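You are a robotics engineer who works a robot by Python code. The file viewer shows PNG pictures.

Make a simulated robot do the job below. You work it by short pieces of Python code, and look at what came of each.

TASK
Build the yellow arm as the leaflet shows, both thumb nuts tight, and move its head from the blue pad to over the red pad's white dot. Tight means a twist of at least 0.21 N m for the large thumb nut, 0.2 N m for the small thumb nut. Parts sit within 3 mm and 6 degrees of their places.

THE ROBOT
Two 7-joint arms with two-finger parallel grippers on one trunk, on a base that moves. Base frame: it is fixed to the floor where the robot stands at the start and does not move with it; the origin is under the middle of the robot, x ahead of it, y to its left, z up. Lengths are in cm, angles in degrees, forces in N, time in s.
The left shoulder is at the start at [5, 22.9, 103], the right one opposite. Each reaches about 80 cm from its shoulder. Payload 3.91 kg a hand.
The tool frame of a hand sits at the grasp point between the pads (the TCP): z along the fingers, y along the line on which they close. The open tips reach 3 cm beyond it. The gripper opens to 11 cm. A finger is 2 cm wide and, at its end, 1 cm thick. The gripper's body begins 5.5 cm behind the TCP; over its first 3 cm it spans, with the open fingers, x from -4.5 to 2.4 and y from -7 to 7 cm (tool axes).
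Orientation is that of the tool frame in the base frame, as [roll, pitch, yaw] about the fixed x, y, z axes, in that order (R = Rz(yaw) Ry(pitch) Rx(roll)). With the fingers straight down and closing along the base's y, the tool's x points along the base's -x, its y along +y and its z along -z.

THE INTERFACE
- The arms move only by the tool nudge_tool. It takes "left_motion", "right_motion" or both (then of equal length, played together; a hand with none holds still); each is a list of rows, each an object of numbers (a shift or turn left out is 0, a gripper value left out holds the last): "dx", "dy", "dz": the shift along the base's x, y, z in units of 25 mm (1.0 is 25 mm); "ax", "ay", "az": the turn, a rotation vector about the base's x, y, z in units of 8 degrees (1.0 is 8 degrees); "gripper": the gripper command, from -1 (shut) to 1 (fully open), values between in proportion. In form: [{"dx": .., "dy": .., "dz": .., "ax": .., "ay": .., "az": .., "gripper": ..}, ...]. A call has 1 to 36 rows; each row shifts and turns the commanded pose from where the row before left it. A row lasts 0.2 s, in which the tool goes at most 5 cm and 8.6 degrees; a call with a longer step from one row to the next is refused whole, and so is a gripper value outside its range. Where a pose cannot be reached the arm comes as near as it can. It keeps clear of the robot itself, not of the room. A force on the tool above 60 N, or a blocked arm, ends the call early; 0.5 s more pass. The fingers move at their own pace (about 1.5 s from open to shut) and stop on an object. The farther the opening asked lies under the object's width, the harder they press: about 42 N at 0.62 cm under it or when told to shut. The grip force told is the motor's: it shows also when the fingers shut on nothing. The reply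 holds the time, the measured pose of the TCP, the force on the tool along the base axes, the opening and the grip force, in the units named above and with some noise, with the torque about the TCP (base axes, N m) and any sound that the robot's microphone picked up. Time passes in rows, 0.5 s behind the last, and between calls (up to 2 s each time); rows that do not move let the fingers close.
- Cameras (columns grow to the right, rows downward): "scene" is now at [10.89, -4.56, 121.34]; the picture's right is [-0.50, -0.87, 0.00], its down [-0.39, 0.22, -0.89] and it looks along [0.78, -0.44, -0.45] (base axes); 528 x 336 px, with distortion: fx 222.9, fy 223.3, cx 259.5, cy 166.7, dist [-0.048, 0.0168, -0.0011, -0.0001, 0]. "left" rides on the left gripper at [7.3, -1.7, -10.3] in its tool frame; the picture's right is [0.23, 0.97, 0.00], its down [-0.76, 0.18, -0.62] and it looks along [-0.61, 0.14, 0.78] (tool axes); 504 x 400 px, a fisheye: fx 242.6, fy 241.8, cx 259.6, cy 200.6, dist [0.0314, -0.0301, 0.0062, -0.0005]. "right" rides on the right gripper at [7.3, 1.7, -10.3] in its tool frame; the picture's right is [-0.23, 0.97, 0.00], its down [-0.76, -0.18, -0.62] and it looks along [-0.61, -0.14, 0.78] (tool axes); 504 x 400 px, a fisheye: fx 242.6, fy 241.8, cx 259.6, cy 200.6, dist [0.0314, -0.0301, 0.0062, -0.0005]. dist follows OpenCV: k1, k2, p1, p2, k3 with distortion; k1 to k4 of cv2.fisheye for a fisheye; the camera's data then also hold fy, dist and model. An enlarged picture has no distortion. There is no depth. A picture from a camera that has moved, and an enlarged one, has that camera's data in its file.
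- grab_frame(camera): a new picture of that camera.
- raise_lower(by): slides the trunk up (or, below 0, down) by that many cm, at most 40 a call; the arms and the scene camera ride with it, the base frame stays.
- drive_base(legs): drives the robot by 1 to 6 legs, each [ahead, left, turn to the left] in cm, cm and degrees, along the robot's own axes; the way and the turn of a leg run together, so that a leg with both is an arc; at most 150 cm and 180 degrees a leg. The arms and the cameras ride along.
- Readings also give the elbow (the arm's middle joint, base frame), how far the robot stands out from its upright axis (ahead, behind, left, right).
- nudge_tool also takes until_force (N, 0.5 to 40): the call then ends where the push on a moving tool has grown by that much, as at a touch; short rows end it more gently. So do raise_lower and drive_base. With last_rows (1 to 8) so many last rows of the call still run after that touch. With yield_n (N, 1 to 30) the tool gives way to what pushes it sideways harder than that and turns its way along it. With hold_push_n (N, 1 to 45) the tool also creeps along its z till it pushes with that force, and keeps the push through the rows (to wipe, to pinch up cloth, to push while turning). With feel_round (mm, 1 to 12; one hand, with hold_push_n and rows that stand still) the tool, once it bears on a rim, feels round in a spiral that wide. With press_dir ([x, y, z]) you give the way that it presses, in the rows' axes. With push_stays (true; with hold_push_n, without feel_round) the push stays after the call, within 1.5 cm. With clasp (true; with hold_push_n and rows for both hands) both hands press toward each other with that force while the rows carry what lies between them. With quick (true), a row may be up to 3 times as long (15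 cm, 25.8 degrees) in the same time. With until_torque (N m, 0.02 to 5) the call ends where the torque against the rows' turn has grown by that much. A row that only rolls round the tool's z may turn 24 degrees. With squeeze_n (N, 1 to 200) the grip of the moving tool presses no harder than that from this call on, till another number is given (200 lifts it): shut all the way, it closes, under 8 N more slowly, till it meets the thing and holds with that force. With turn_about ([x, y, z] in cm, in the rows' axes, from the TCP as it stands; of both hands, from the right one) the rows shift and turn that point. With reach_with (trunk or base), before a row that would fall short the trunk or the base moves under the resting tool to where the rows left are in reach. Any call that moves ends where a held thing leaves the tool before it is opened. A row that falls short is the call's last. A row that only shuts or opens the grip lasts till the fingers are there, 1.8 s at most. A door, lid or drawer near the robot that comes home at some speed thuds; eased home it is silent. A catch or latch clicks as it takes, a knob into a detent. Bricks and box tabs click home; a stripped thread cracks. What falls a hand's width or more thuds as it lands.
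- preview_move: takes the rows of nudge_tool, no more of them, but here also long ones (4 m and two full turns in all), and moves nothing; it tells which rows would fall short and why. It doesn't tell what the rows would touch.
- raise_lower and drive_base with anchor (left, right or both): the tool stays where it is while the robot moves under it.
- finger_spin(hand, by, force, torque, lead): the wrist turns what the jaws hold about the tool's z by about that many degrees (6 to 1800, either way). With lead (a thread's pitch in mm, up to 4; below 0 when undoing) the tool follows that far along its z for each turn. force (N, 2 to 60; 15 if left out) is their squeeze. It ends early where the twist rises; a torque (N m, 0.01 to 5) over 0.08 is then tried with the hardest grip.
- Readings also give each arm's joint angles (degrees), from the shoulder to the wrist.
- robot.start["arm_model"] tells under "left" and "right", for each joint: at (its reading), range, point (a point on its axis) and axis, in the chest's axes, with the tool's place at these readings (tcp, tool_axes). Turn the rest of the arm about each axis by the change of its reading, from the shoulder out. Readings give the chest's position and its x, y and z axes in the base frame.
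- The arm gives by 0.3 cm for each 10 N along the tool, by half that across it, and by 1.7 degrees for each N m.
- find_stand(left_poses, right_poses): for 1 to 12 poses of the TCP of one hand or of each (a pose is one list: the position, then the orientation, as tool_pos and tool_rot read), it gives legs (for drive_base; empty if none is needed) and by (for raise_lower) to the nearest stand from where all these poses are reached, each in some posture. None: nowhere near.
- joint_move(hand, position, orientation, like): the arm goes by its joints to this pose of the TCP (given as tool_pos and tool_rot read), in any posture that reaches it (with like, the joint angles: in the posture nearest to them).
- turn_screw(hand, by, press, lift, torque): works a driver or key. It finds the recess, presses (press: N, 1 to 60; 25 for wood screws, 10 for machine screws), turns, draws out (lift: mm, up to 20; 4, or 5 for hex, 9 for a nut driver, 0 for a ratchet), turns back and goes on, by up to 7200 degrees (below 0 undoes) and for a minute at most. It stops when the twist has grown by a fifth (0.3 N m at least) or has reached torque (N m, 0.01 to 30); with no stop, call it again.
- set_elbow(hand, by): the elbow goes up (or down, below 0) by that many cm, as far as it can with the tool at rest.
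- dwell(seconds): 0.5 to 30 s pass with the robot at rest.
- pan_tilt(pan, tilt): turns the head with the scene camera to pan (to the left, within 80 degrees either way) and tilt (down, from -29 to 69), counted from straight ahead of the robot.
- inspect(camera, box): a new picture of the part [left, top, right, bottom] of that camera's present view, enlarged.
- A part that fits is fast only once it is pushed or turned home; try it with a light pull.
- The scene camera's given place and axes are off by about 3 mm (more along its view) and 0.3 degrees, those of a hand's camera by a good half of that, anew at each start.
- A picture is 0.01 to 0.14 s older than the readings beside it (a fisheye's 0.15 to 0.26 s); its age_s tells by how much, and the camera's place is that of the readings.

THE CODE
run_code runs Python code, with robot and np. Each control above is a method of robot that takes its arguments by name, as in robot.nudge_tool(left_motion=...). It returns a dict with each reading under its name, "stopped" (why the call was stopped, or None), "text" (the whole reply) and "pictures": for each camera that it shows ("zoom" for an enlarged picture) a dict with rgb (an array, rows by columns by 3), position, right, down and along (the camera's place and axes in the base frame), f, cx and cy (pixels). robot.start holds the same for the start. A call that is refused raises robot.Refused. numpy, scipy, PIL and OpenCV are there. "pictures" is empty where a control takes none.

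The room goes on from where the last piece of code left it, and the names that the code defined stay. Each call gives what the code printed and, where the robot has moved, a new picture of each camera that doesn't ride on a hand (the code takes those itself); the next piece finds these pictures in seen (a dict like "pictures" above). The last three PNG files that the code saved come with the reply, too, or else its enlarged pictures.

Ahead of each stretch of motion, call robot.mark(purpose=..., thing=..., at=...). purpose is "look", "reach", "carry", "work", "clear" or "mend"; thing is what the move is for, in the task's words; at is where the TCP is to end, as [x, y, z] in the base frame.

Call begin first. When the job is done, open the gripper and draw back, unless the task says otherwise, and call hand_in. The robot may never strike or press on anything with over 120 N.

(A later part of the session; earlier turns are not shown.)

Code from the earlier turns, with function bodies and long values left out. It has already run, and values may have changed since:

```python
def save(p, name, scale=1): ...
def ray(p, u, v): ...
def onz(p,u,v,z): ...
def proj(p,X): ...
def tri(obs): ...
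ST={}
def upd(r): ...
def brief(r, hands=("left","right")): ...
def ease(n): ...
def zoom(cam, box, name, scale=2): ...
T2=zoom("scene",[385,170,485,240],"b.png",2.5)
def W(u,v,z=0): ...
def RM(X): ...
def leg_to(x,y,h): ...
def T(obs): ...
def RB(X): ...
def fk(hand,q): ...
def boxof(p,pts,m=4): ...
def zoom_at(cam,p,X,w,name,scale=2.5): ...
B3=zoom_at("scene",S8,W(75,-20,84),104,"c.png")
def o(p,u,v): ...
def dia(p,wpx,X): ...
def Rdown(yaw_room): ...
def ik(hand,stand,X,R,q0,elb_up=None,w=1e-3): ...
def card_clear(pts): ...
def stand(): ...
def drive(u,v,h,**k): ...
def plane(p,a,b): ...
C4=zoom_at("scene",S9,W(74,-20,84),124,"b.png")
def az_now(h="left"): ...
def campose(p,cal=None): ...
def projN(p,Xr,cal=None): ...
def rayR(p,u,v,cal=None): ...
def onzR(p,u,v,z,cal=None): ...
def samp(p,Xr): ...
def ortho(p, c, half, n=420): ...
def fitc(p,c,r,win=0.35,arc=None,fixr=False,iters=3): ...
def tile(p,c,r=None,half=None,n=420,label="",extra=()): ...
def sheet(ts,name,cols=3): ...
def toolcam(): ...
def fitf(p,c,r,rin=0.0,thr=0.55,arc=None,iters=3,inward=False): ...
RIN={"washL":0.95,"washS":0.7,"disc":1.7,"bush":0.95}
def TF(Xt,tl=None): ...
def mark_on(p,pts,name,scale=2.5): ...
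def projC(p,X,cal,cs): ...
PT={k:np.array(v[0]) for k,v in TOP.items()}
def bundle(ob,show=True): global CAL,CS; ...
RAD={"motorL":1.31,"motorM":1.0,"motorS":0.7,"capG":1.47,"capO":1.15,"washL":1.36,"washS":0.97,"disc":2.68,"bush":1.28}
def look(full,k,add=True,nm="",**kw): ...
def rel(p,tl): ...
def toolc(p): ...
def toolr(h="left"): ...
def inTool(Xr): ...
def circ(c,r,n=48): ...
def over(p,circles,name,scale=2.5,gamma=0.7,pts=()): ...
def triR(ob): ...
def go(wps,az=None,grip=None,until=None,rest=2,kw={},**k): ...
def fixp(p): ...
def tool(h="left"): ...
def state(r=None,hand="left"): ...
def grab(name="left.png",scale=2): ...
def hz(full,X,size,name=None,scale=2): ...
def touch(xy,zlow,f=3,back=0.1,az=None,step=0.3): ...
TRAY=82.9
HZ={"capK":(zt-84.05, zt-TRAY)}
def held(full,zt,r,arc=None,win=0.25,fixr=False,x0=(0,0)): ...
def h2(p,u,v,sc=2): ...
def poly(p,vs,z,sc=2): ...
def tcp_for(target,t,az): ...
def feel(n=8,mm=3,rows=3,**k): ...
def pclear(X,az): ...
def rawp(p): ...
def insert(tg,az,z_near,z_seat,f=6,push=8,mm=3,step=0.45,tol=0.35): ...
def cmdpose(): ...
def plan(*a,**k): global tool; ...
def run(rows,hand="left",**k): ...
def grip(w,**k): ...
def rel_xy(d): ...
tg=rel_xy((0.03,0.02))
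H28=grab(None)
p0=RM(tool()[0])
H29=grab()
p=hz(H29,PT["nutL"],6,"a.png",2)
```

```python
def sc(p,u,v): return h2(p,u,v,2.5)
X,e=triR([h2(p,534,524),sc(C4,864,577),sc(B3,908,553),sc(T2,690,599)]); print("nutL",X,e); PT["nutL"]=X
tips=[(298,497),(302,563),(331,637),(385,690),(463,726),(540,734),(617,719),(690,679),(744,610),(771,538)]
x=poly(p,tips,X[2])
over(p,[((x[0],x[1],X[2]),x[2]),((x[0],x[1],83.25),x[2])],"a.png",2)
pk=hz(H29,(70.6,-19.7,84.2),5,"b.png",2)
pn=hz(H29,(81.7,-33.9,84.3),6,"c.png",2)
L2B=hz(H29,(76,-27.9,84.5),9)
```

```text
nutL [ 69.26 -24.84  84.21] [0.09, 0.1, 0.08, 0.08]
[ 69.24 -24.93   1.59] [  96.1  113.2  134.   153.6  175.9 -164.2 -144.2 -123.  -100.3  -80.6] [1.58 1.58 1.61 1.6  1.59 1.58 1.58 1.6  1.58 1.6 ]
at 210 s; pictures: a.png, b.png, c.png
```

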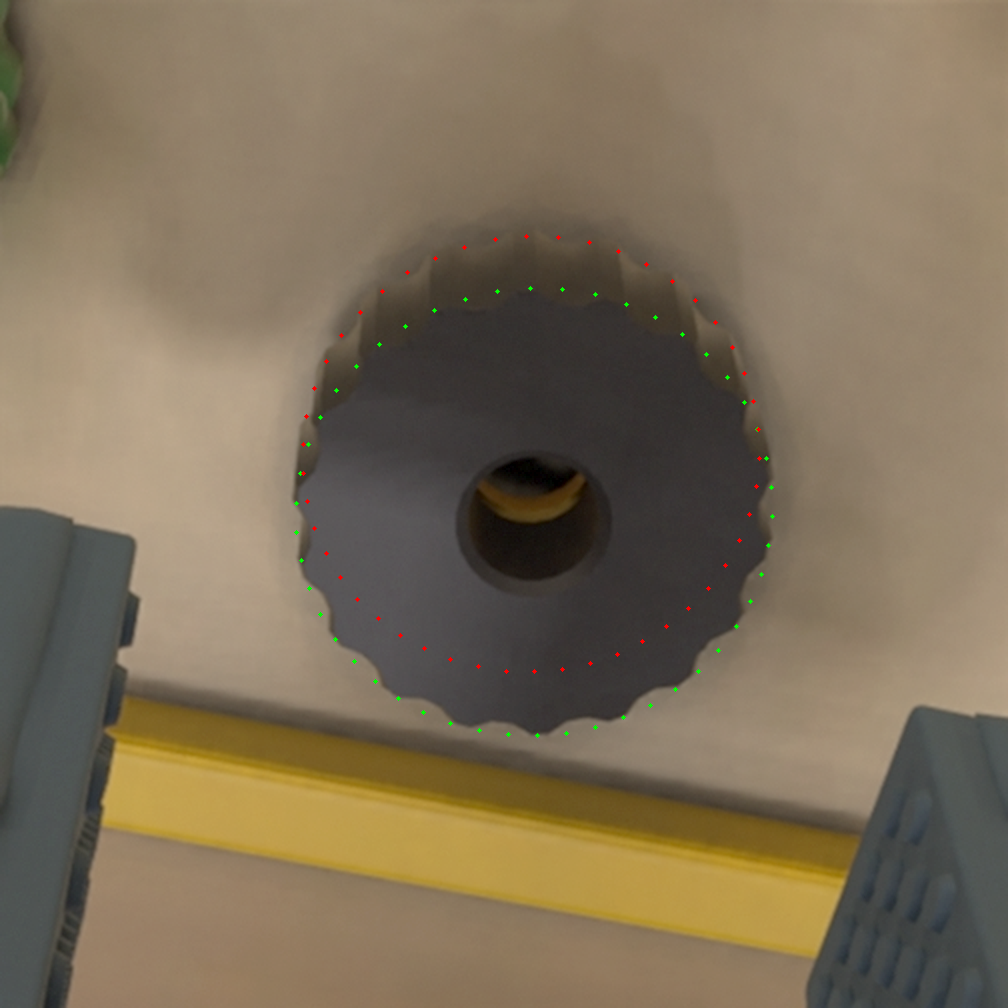

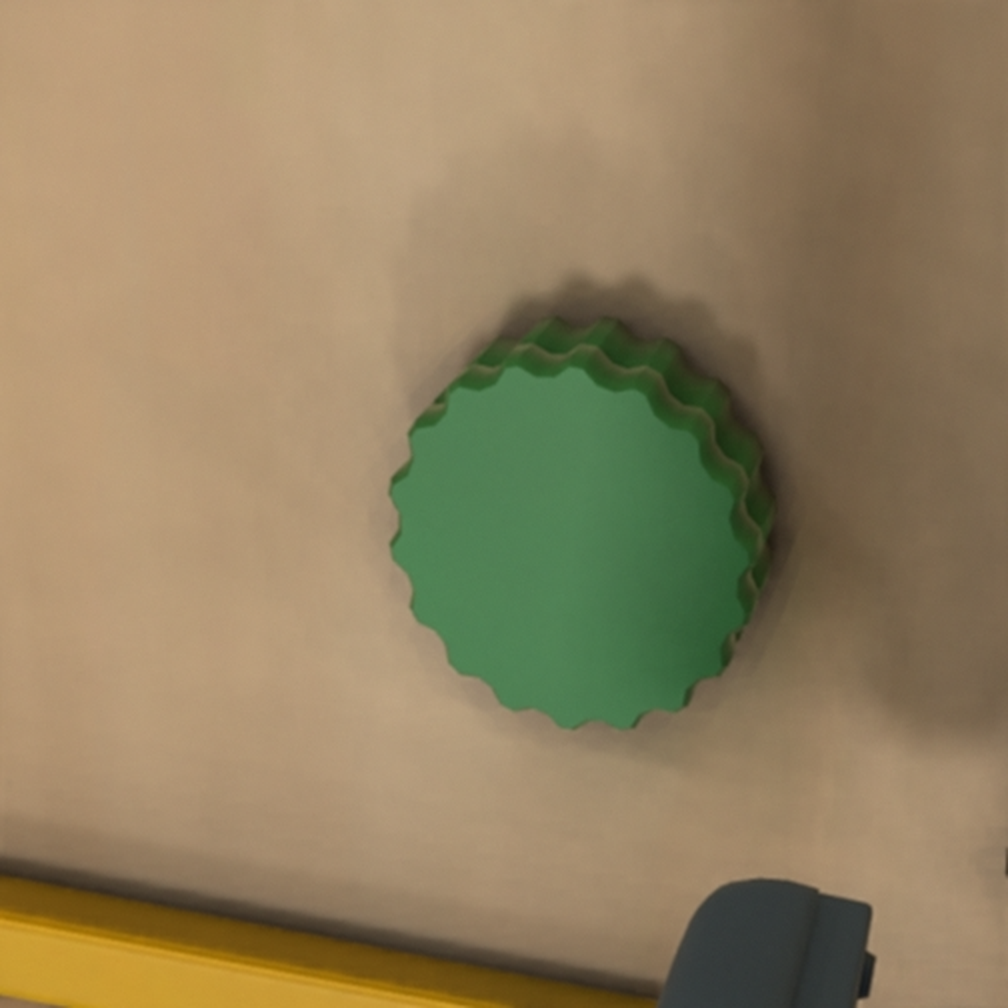

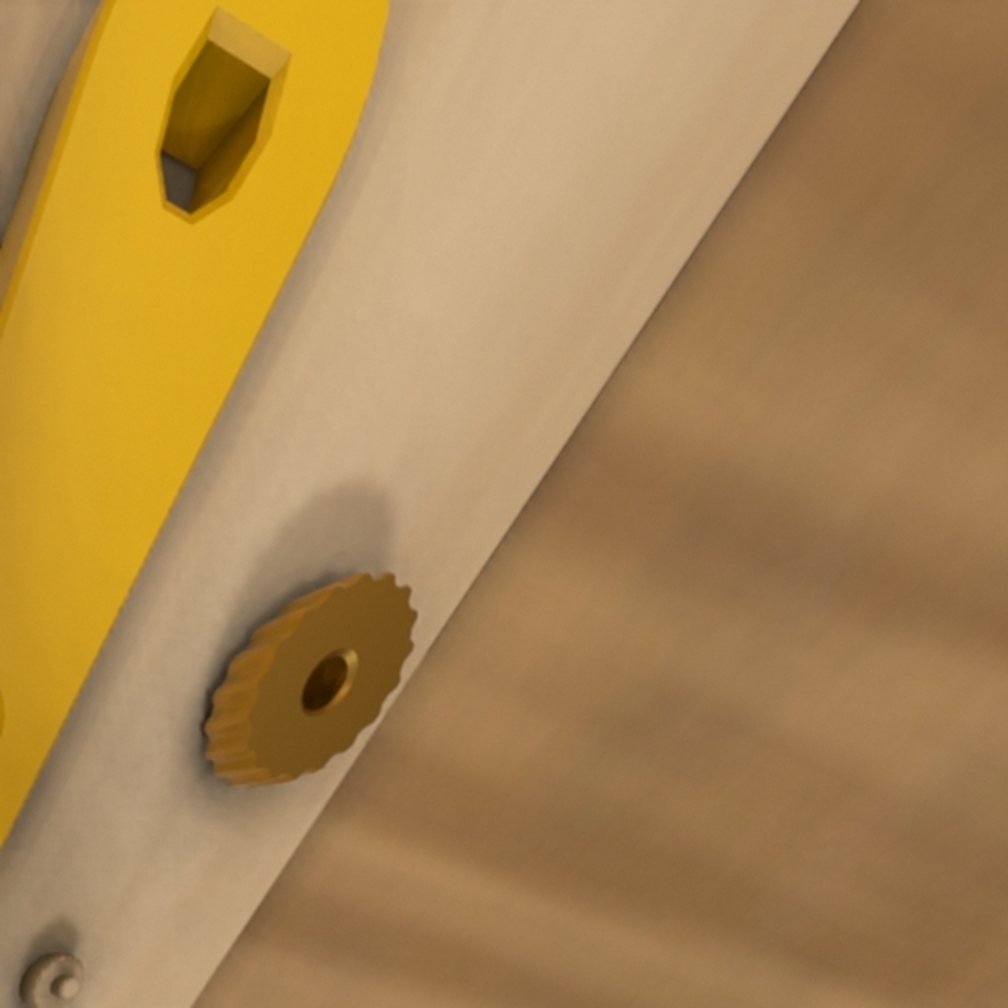

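```python
X,e=triR([h2(pn,331,681),sc(C4,1058,167),sc(B3,1083,150),sc(T2,949,370)]); print("nutS",X,e); PT["nutS"]=X
X,e=triR([h2(pk,571,547),sc(C4,664,529),sc(B3,694,549),sc(T2,406,518)]); print("knob",X,e); PT["knob"]=X
r=go([(69.3,-24.9,89),(69.3,-24.9,86.12)],az=360,vmax=1.2,until=4)
r=grip(0,squeeze_n=25)
zt=RM(tool()[0])[2]; HZ["nutL"]=(zt-84.33, zt-TRAY)
robot.mark(purpose="carry", thing="large thumb nut", at=list(W(105.65,38.32,99.5)))
p0=RM(tool()[0])
r=go([(p0[0],p0[1],90),(80,-21,99),(97,0,104),(104,26,105),(105.65,38.32,105)],az=360)
H30=grab()
P0=PT["post"]
p=hz(H30,(P0[0],P0[1],98.5),6.5); cs_,r_,q=fitf(p,P0,0.31,thr=0.3); print("stud",cs_,r_,q)
over(p,[(P0,0.31),((P0[0],P0[1],95.37),1.37),(TF([0,0,HZ["nutL"][0]]),0.52),(TF([0,0,HZ["nutL"][0]]),1.59)],"a.png",2.5)
```

```text
nutS [ 81.85 -34.07  84.36] [0.14, 0.12, 0.13, 0.09]
knob [ 70.71 -19.78  84.02] [0.04, 0.02, 0.04, 0.08]
t 212.9 tcp [ 69.28 -24.93  86.16] az -0.2 tilt 0.1 w 4.11 g 0.1 F [-0.77 -0.23  0.4 ] M [-0.01 -0.01  0.03]
    j [77.3, 36.5, -115.0, 95.8, -105.3, 59.3, 127.7] elb [ 83.3  -3.5 121. ] card 14.2 stand [ 33.9   4.4 -61.7 127.5]
  >> left joints allow a turn about the tool's z of: [300.0, -50.0]
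  >> stops so far: 1
t 213.6 tcp [ 69.27 -24.92  86.15] az -0.2 tilt 0.1 w 3.09 g 22.6 F [ 0.2   0.37 -0.9 ] M [-0.04 -0.03 -0.01]
    j [77.3, 36.5, -115.0, 95.8, -105.4, 59.3, 127.7] elb [ 83.3  -3.5 121. ] card 14.2 stand [ 33.9   4.4 -61.7 127.5]
  >> left joints allow a turn about the tool's z of: [300.0, -50.0]
  >> stops so far: 1
t 220.5 tcp [105.63  38.4  104.81] az -0.2 tilt 0.1 w 3.09 g 22.8 F [0.27 0.5  0.2 ] M [-0.02 -0.01 -0.01]
    j [99.1, 117.6, -98.1, 52.5, -93.4, 87.5, -2.8] elb [ 75.6  34.8 125.4] card 16.9 stand [ 33.9   4.4 -61.7 127.6]
  >> left joints allow a turn about the tool's z of: [170.0, -170.0]
  >> stops so far: 1
stud [105.72  38.43  96.55] 0.29702732766747897 1.0
at 221 s; pictures: scene, left.png, a.png
```

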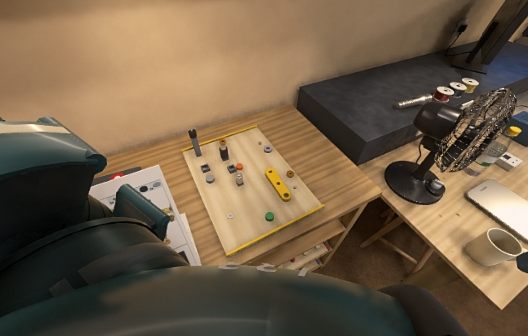

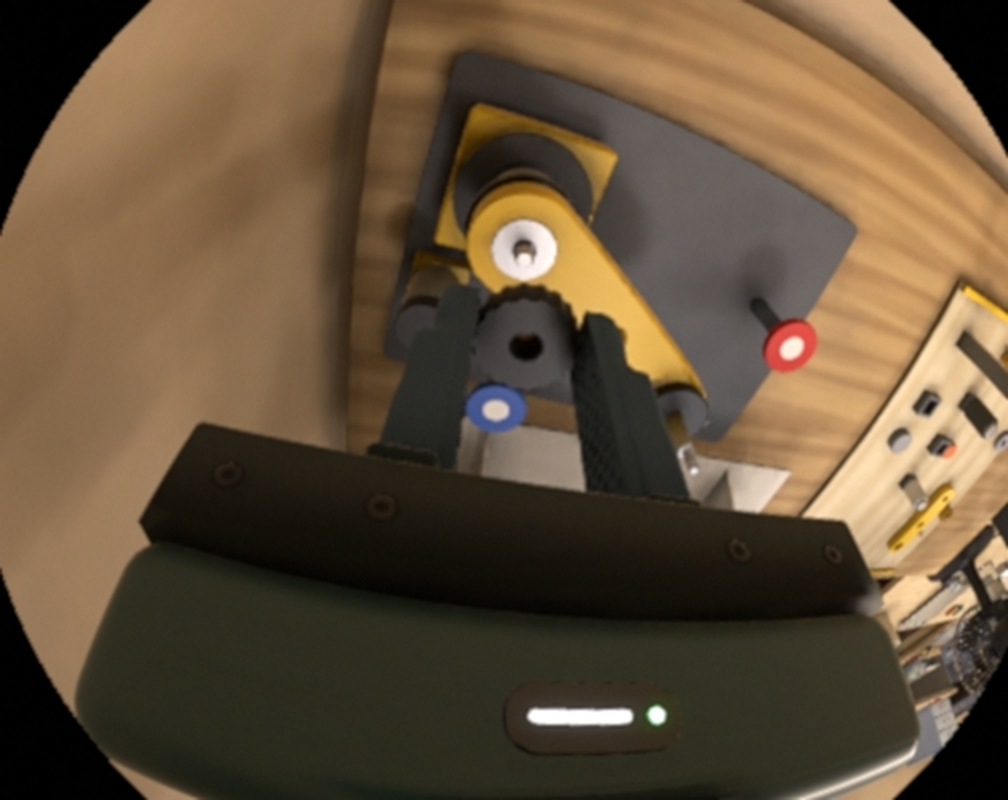

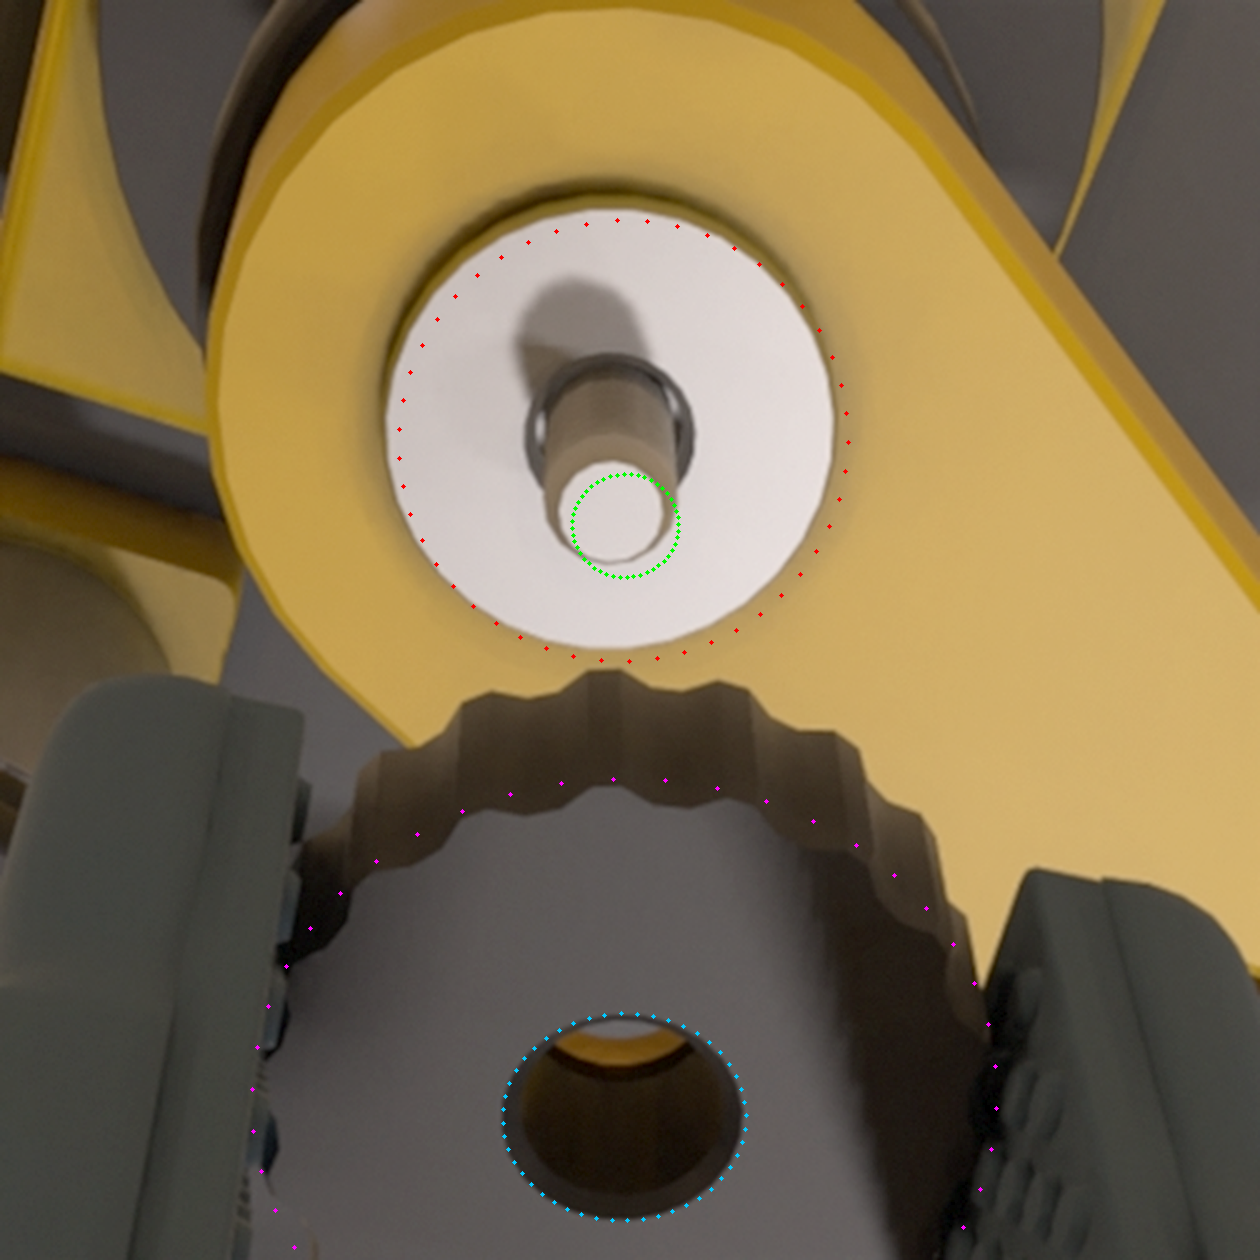

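```python
tg=(105.70,38.39)
r=go([(*tg,102),(*tg,100.4)],az=360,vmax=1.2)
H31=grab(None); p=hz(H31,(105.7,38.4,96),6.5)
ce,re,q=fitc(p,(105.7,38.4,95.1),2.4,win=0.25,arc=[(-30,60)],fixr=True); cw,rw,q2=fitc(p,(105.7,38.4,95.37),1.37,win=0.2,arc=[(-45,45)],fixr=True); print(ce,q,cw,q2,"nut",TF([0,0,3.25]))
over(p,[((105.7,38.4,95.1),2.4),((105.7,38.4,95.37),1.37)],"a.png",2)
```

```text
t 222.2 tcp [105.49  38.37 100.36] az -0.2 tilt 0.1 w 3.09 g 23.0 F [-0.97  0.44 -0.3 ] M [ 0.    0.02 -0.01]
    j [107.7, 117.5, -109.2, 50.1, -94.2, 82.3, -3.9] elb [ 76.1  34.3 123.9] card 14.7 stand [ 33.9   4.4 -61.7 128.1]
  >> left joints allow a turn about the tool's z of: [160.0, -170.0]
  >> stops so far: 1
[105.59  38.36  95.1 ] 0.9666666666666667 [105.67  38.44  95.37] 0.8666666666666667 nut [105.48  38.38  97.11]
at 222 s; pictures: scene, a.png
```

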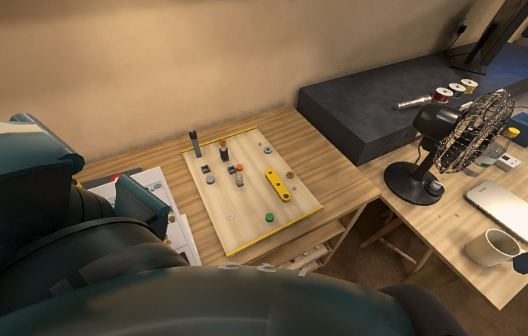

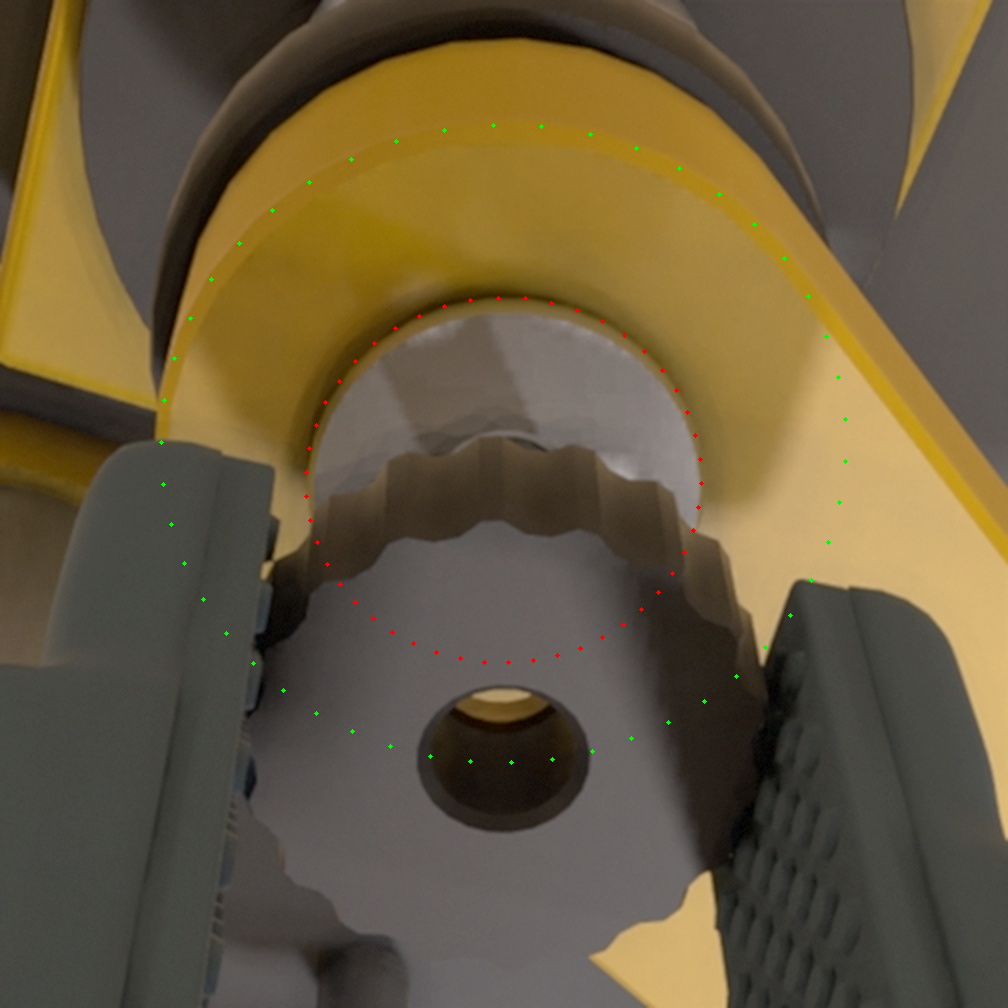

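```python
tg=rel_xy((0.08,0.0))
r=go([(*tg,100.1),(*tg,98.8)],az=360,vmax=0.2,until=4)
H32=grab(None); p=hz(H32,(105.6,38.4,96),6.5)
cw,rw,q2=fitc(p,(105.6,38.4,95.1),2.35,win=0.2,arc=[(-30,60)],fixr=True); t=TF([0,0,3.25]); print(cw,q2,"nut",t)
over(p,[((t[0],t[1],95.1),2.35),((t[0],t[1],95.37),1.37)],"a.png",2)
```

```text
t 225.0 tcp [105.68  38.31  99.03] az 0.5 tilt 0.1 w 3.09 g 22.9 F [0.01 0.32 0.2 ] M [-0.02  0.   -0.02]
    j [109.4, 116.9, -112.7, 48.6, -93.2, 80.5, -3.9] elb [ 76.2  34.1 123.2] card 14.2 stand [ 33.9   4.4 -61.7 128.1]
  >> left joints allow a turn about the tool's z of: [160.0, -170.0]
  >> stops so far: 1
  >> stopped in row 11 (left hand): the force on the tool changed by as much as was asked; the commanded pose now lies on the row's line, as far along as the tool got
[105.75  38.34  95.1 ] 1.0 nut [105.67  38.31  95.78]
at 225 s; pictures: scene, a.png
```

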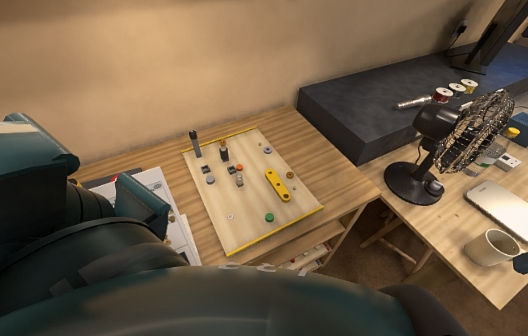

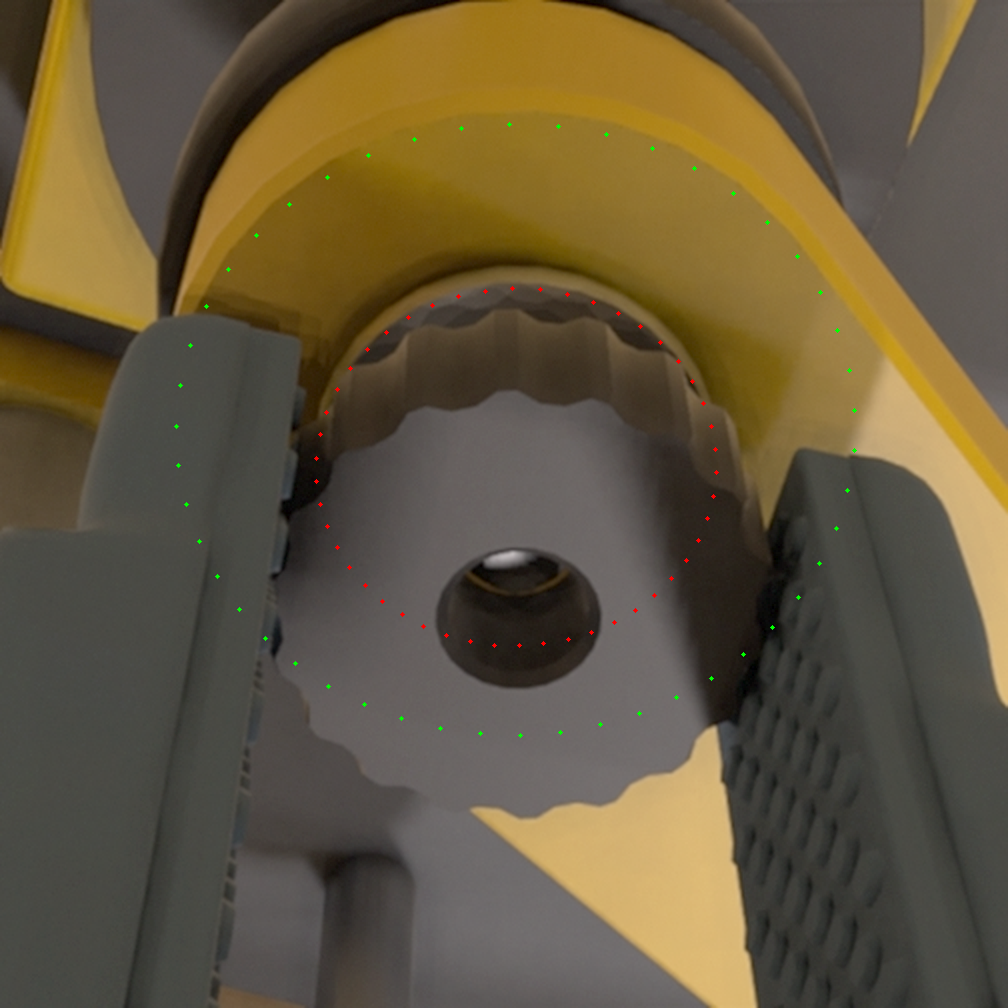

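```python
robot.mark(purpose="work", thing="large thumb nut", at=list(W(105.68,38.32,98.65)))
r=upd(robot.finger_spin(hand="left",by=360,force=15,torque=0.28,lead=1.25)); state(r)
H33=grab(); p=hz(H33,(105.68,38.32,96),6.5)
over(p,[((105.68,38.32,95.1),2.35),((105.68,38.32,97.2),1.59),((105.68,38.32,97.2),0.52)],"a.png",2)
```

```text
t 252.4 tcp [105.66  38.29  99.  ] az -0.2 tilt 0.3 w 4.83 g 0.0 F [ 0.74  0.33 -0.1 ] M [-0.04 -0.02 -0.03]
    j [65.4, 107.9, -116.5, 47.3, -46.1, 62.2, -12.4] elb [ 79.3  31.1 131.1] card 20.0 stand [ 33.9   4.4 -61.7 128.6]
  >> stops so far: 1
  >> fingers rolled: 360.0
  >> strokes: 4
at 252 s; pictures: scene, left.png, a.png
```

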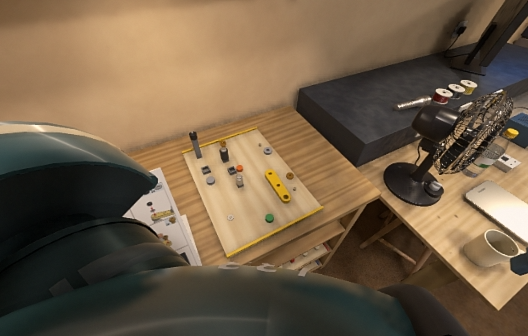

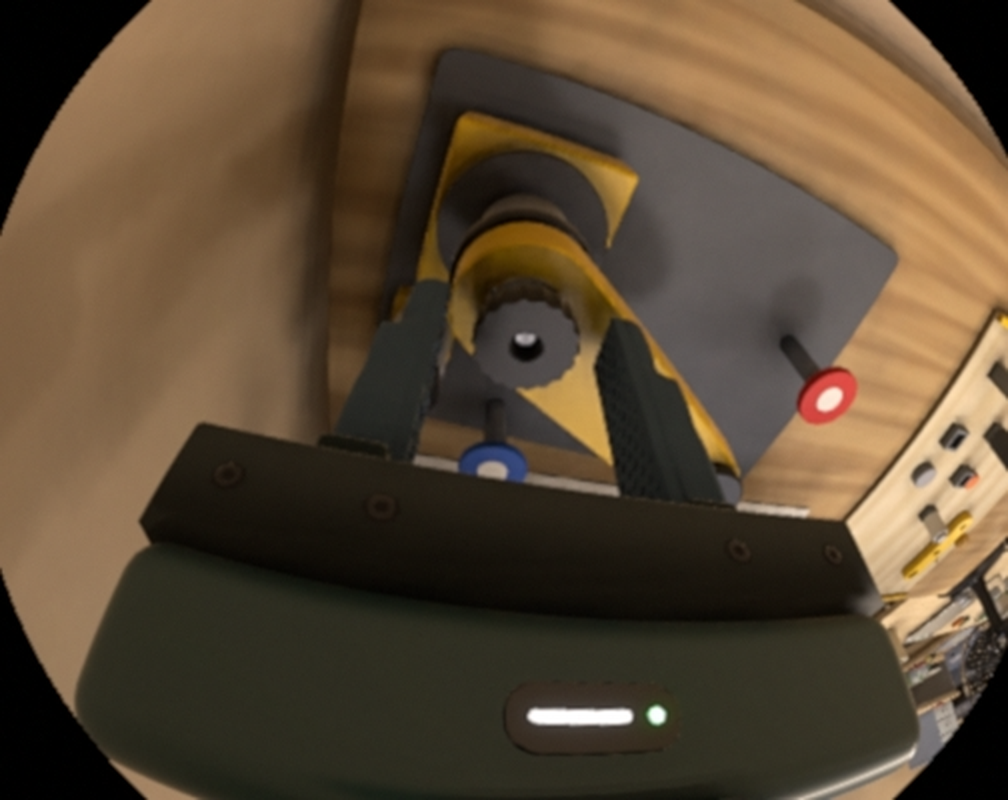

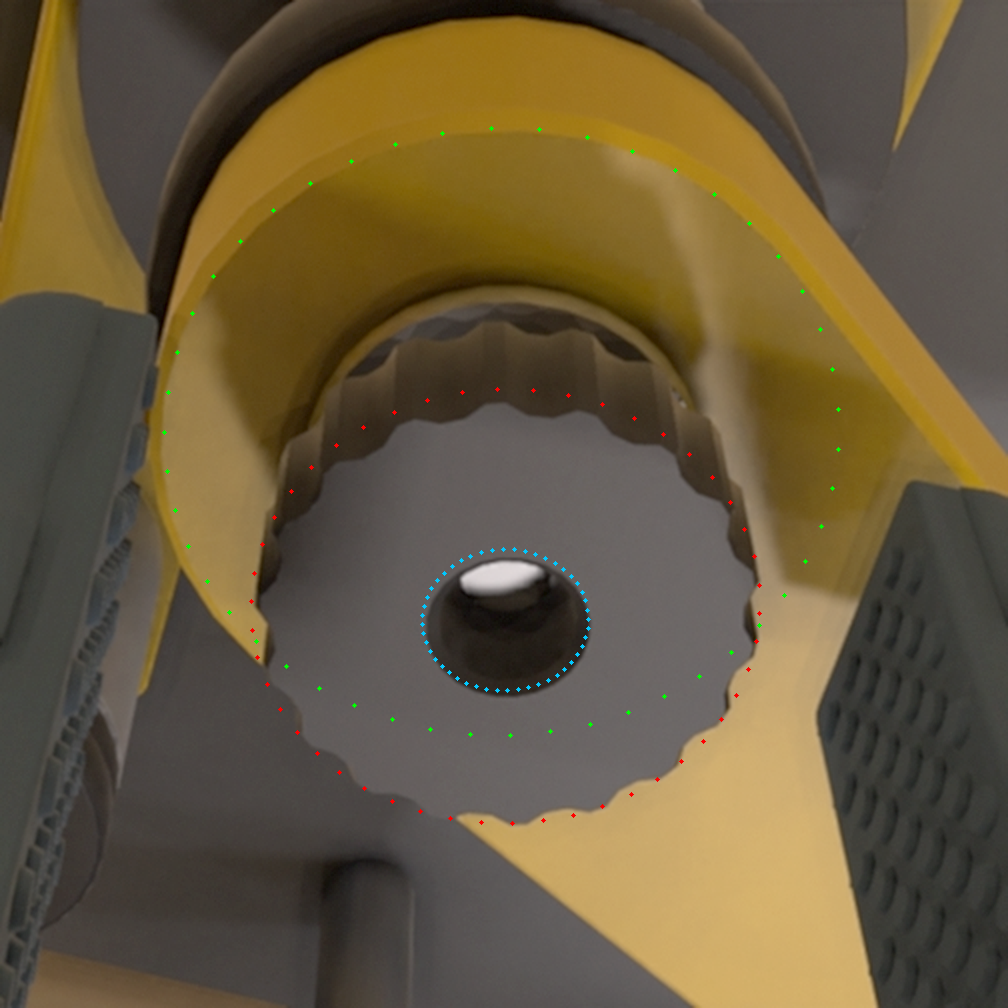

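```python
r=upd(robot.finger_spin(hand="left",by=1500,force=15,torque=0.28,lead=1.25)); state(r)
H34=grab(); p=hz(H34,(105.68,38.32,96),6.5)
over(p,[((105.68,38.32,95.1),2.35),((105.68,38.32,96.8),1.59),((105.68,38.32,96.8),0.52)],"a.png",2)
```

```text
t 323.4 tcp [105.58  38.36  99.58] az -140.3 tilt 0.2 w 4.81 g 0.1 F [ 0.35 -0.1  -0.1 ] M [-0.01  0.02  0.  ]
    j [43.0, 106.5, -109.4, 49.0, -29.2, 57.5, -157.8] elb [ 81.1  29.2 133.2] card 21.7 stand [ 33.9   4.4 -61.7 128.6]
  >> stops so far: 1
  >> fingers rolled: 1040.0
  >> strokes: 7
at 323 s; pictures: scene, left.png, a.png
```

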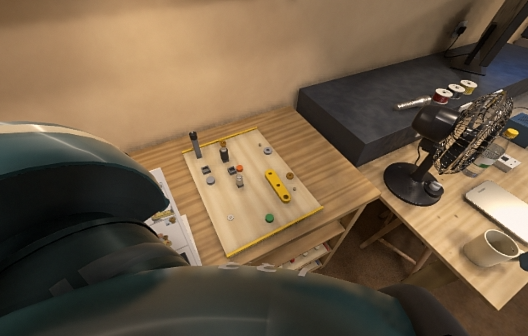

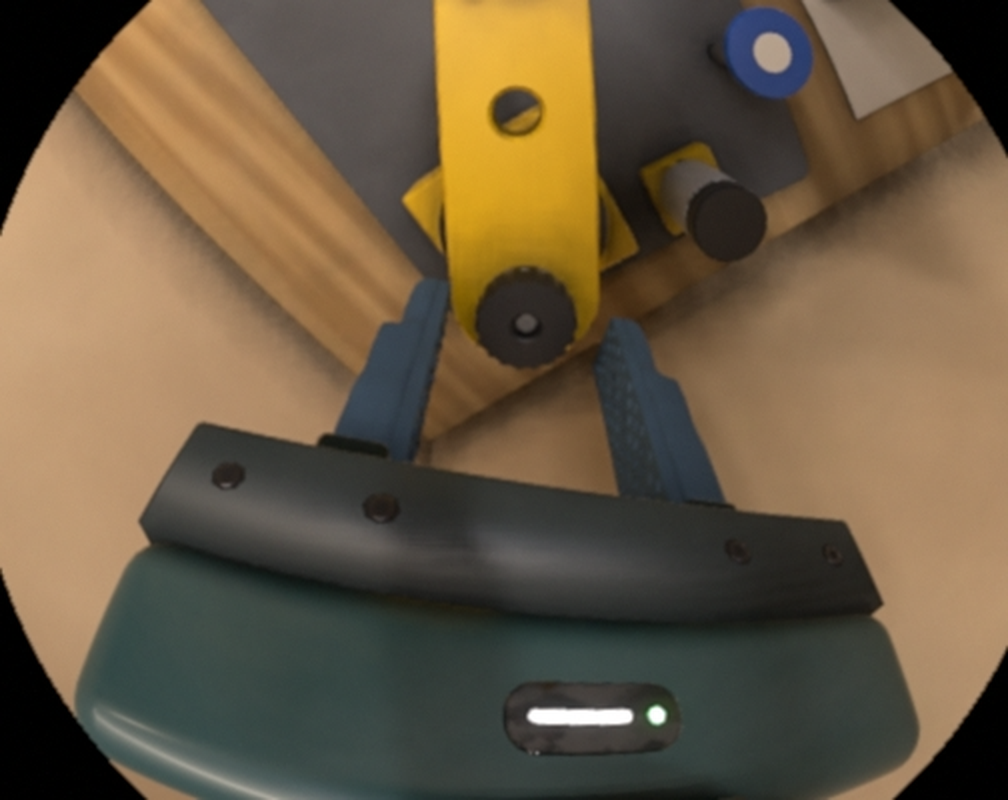

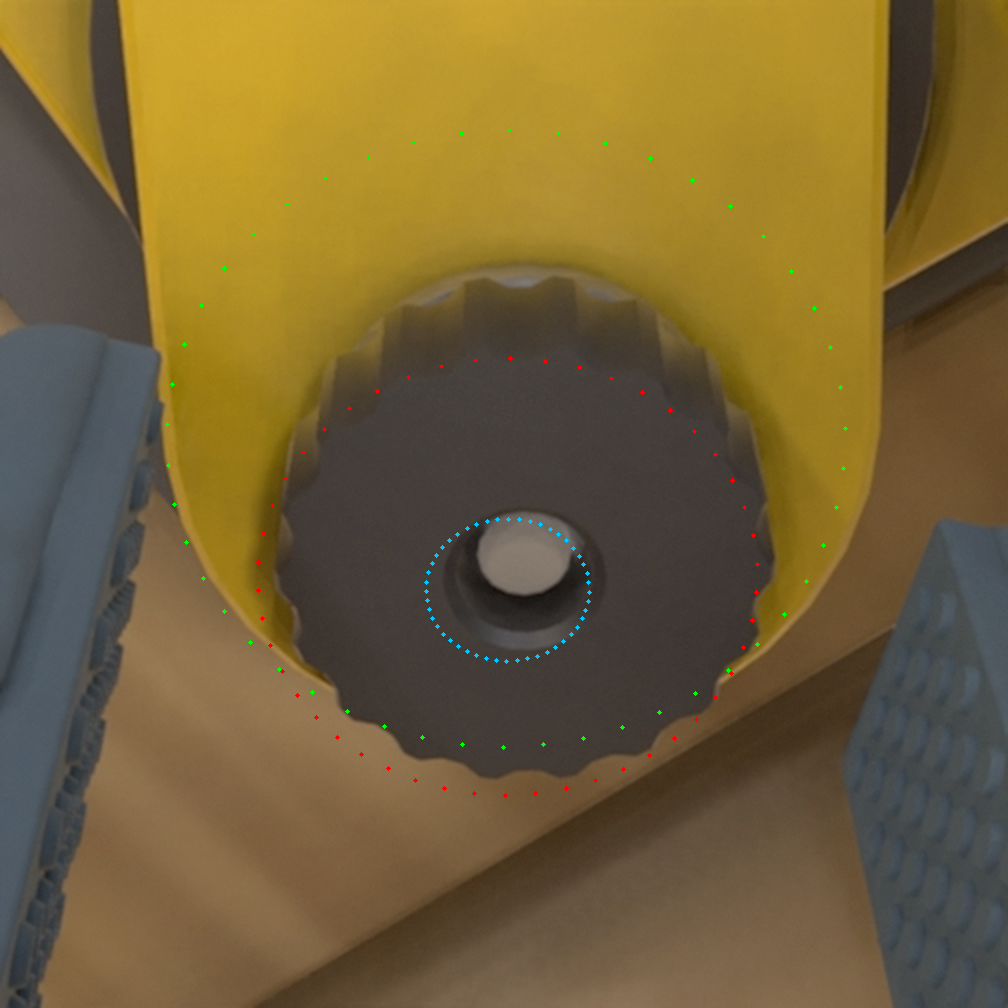

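```python
print(r["text"]); print({k:v for k,v in r.items() if not k.startswith(("left_","right_")) and k not in("text","pictures")})
p=hz(H34,(101.9,33.2,95.1),4); cm,rm,q=fitc(p,onzR(H34,517/2,111/2,95.1),0.83,win=0.1); print(cm,rm,q)
cn=onzR(H34,526/2,323/2,96.8); print(cn, np.degrees(np.arctan2(cm[1]-cn[1],cm[0]-cn[0])))
```

```text
clock: 323.4
left_tool_pos: [112.17, 6.01, 99.58]
left_tool_rot: [-180.0, 0.2, -157.2]
left_wrist_force: [0.3, -0.2, -0.1]
left_mean force: [0.16, -0.05, -0.03]
left_moment: [0.0, 0.02, 0.0]
left_width: 4.81
left_finger_force: 0.1
left_joint angles: [43.0, 106.5, -109.4, 49.0, -29.2, 57.5, -157.8]
left_elbow: [86.07, 4.38, 133.2]
right_tool_pos: [17.23, -45.72, 118.48]
right_tool_rot: [180.0, 0.0, 101.2]
right_wrist_force: [0.7, 0.0, 0.9]
right_mean force: [-0.09, 0.21, -0.09]
right_moment: [0.0, 0.01, -0.03]
right_width: 11.0
right_finger_force: 0.0
right_joint angles: [-62.6, 118.3, 77.2, 123.9, -73.0, 92.5, -118.9]
right_elbow: [-10.74, -34.91, 135.74]
trunk travel left (down, up): [-50.5, -0.2]
robot x, y, heading: [33.71, -5.64, -78.6]
stands out: [40.6, 29.5, 84.0, 55.7]
chest position: [33.74, -5.91, 128.58]
chest axes: [[0.1942, -0.981, 0.0], [0.981, 0.1942, 0.0], [0.0, 0.0, 1.0]]
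head pan, tilt: [34.9, 48.1]
stops so far: 1
fingers rolled: 1040.0
strokes: 7
{'stopped': None, 'clock': 323.4, 'trunk travel left (down, up)': [-50.5, -0.2], 'robot x, y, heading': [33.71, -5.64, -78.6], 'stands out': [40.6, 29.5, 84.0, 55.7], 'chest position': [33.74, -5.91, 128.58], 'chest axes': [[0.1942, -0.981, 0.0], [0.981, 0.1942, 0.0], [0.0, 0.0, 1.0]], 'head pan, tilt': [34.9, 48.1], 'stops so far': 1, 'fingers rolled': 1040.0, 'strokes': 7}
[101.99  33.14  95.1 ] 0.7678599540911947 0.7333333333333333
[105.43  38.15  96.8 ] -124.52608837319518
at 323 s; pictures: 399_zoom.png
```

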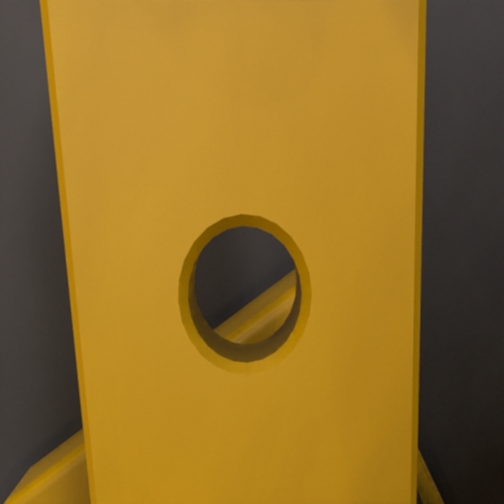

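```python
def roll_rows(deg,per):
    n=int(np.ceil(abs(deg)/per)); z=cmdpose()[1][:,2]; v=z*deg/n/8
    return [{"ax":float(v[0]),"ay":float(v[1]),"az":float(v[2])} for _ in range(n)]
r=go([(105.63,38.34,98.65)],az=360,turn=140)
r=grip(0,squeeze_n=200)
r=run(roll_rows(120,4)+[{"dx":0.0}]*0,until_torque=0.27)
print([l for l in r["text"].splitlines() if "moment" in l or "mean" in l or "torque" in l])
```

```text
t 327.9 tcp [105.52  38.46  98.72] az 0.0 tilt 0.0 w 4.81 g 0.0 F [ 0.65 -0.43  0.  ] M [-0.    0.01  0.  ]
    j [18.6, 103.4, -102.0, 48.0, -8.5, 55.1, -26.1] elb [ 82.8  26.8 133.3] card 22.1 stand [ 33.9   4.4 -61.7 128.6]
  >> left joints allow a turn about the tool's z of: [160.0, -210.0]
  >> stops so far: 1
t 328.7 tcp [105.52  38.42  98.71] az 0.0 tilt 0.0 w 3.02 g 41.6 F [-0.4  0.3  0.6] M [-0.05  0.    0.01]
    j [18.7, 103.4, -102.0, 48.0, -8.5, 55.1, -26.1] elb [ 82.8  26.8 133.3] card 22.0 stand [ 33.9   4.4 -61.7 128.6]
  >> left joints allow a turn about the tool's z of: [160.0, -210.0]
  >> stops so far: 1
t 336.8 tcp [105.52  38.44  98.69] az -97.3 tilt 0.3 w 3.02 g 42.6 F [-0.4  0.3  0.7] M [-0.13  0.09 -0.14]
    j [33.9, 104.5, -108.3, 48.2, -19.3, 55.7, -119.1] elb [ 81.8  28.4 133. ] card 21.6 stand [ 33.9   4.4 -61.7 128.6]
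  >> left joints allow a turn about the tool's z of: [60.0, -310.0]
  >> stops so far: 1
  >> stopped in row 25 (left hand): the torque grew by the amount asked; the commanded pose is now the measured one
['left_moment: [-0.1, 0.12, -0.14]', 'right_moment: [0.0, 0.03, 0.03]', 'stopped in row 25 (left hand): the torque grew by the amount asked; the commanded pose is now the measured one']
at 337 s; pictures: scene
```

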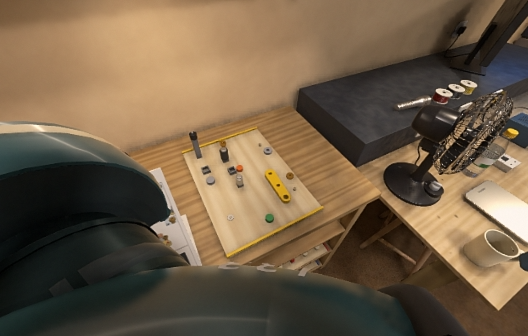

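```python
def linkdir():
    H=grab(None); g=np.array([102.0,33.15,95.1]); p=hz(H,g,4); cm,rm,q=fitc(p,g,0.72,win=0.3); return cm,round(rm,2),round(q,2)
print(linkdir())
def twist_to(target,maxsteps=12,step=1.0):
    for i in range(maxsteps):
        r=upd(robot.nudge_tool(left_motion=roll_rows(step,step)+[{"dx":0.0}]*1))
        m=ST["left_moment"][2]; print("  az %.1f Mz %.2f"%(az_now(),m),[l for l in r["text"].splitlines() if l.startswith("heard") or "stopped" in l])
        if m>=target: break
    return r
r=twist_to(0.26); state(r); print(linkdir())
```

```text
(array([102.09,  33.18,  95.1 ]), 0.77, 0.76)
  az -97.8 Mz 0.24 []
  az -98.8 Mz 0.19 []
  az -99.8 Mz 0.32 []
t 338.4 tcp [105.53  38.44  98.68] az -99.8 tilt 0.1 w 3.02 g 42.0 F [-1.52 -1.19 -5.1 ] M [-0.1  -0.01  0.32]
    j [34.2, 104.7, -108.3, 48.4, -19.7, 55.7, -121.1] elb [ 81.7  28.2 133.2] card 21.6 stand [ 33.9   4.4 -61.7 128.5]
  >> left joints allow a turn about the tool's z of: [60.0, -310.0]
  >> stops so far: 1
(array([101.97,  33.26,  95.1 ]), 0.77, 0.71)
at 338 s; pictures: scene, 406_zoom.png, 411_zoom.png
```

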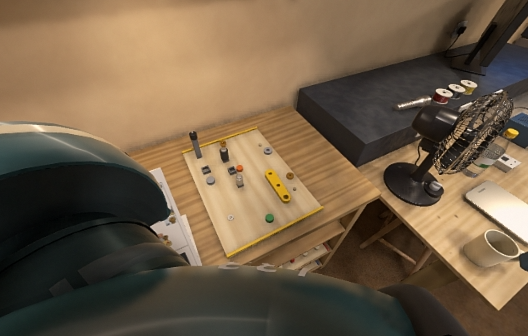

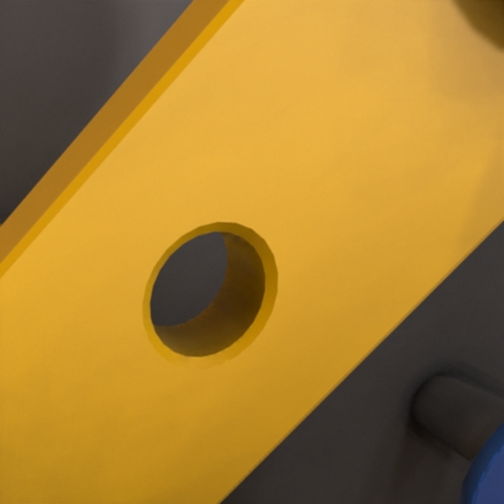

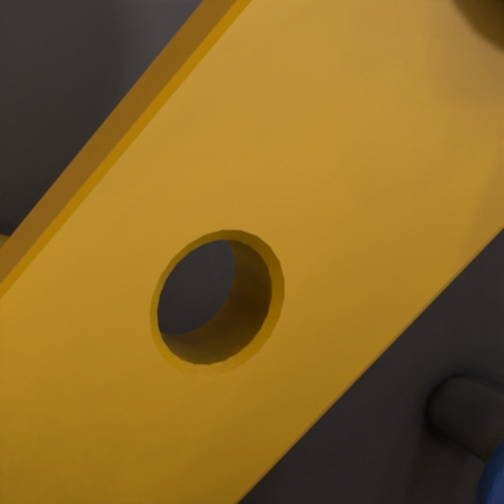

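```python
robot.mark(purpose="clear", thing="large thumb nut", at=list(W(105.5,38.4,104)))
r=grip(4.6)
robot.mark(purpose="reach", thing="black motor", at=list(W(100.0,-16.8,89)))
p0=RM(tool()[0])
r=go([(p0[0],p0[1],102.5),(104.5,29,105.5),(100,5,104),(99,-13,100),(100.02,-16.8,94)],az=310,turn_at=(0.1,1))
H35=grab()
p=hz(H35,PT["motorM"],5); cc,rr,q=fitc(p,PT["motorM"],1.0,win=0.15); print(cc,rr,q)
over(p,[(cc,rr),((cc[0],cc[1],88.05),1.47),((cc[0],cc[1],84.15),1.47)],"a.png",2)
print(pclear((100,-16.8,89),310))
```

```text
t 340.2 tcp [105.55  38.35  99.27] az -99.9 tilt 0.2 w 4.66 g 0.1 F [ 0.04  0.22 -1.  ] M [-0.01 -0.01  0.  ]
    j [33.9, 105.2, -107.4, 48.8, -20.3, 56.0, -121.0] elb [ 81.9  28.4 133.3] card 21.9 stand [ 33.9   4.4 -61.7 128.5]
  >> left joints allow a turn about the tool's z of: [60.0, -310.0]
  >> stops so far: 1
t 347.1 tcp [100.11 -16.95  93.97] az -50.5 tilt 0.1 w 4.66 g 0.0 F [-0.03  0.1  -0.4 ] M [0.01 0.01 0.02]
    j [41.4, 50.9, -34.6, 64.5, -121.3, 89.4, 10.8] elb [ 84.    8.7 114.5] card 7.1 stand [ 33.9   4.4 -61.7 128.6]
  >> left joints allow a turn about the tool's z of: [180.0, -180.0]
  >> stops so far: 1
[100.1  -16.92  88.58] 1.0662096416966265 0.6111111111111112
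pred q[  40.   47.  -36.   57. -123.   83.    8.] err 0.0 elb [ 83.    7.5 112.8] card 5.2
at 347 s; pictures: scene, left.png, a.png
```

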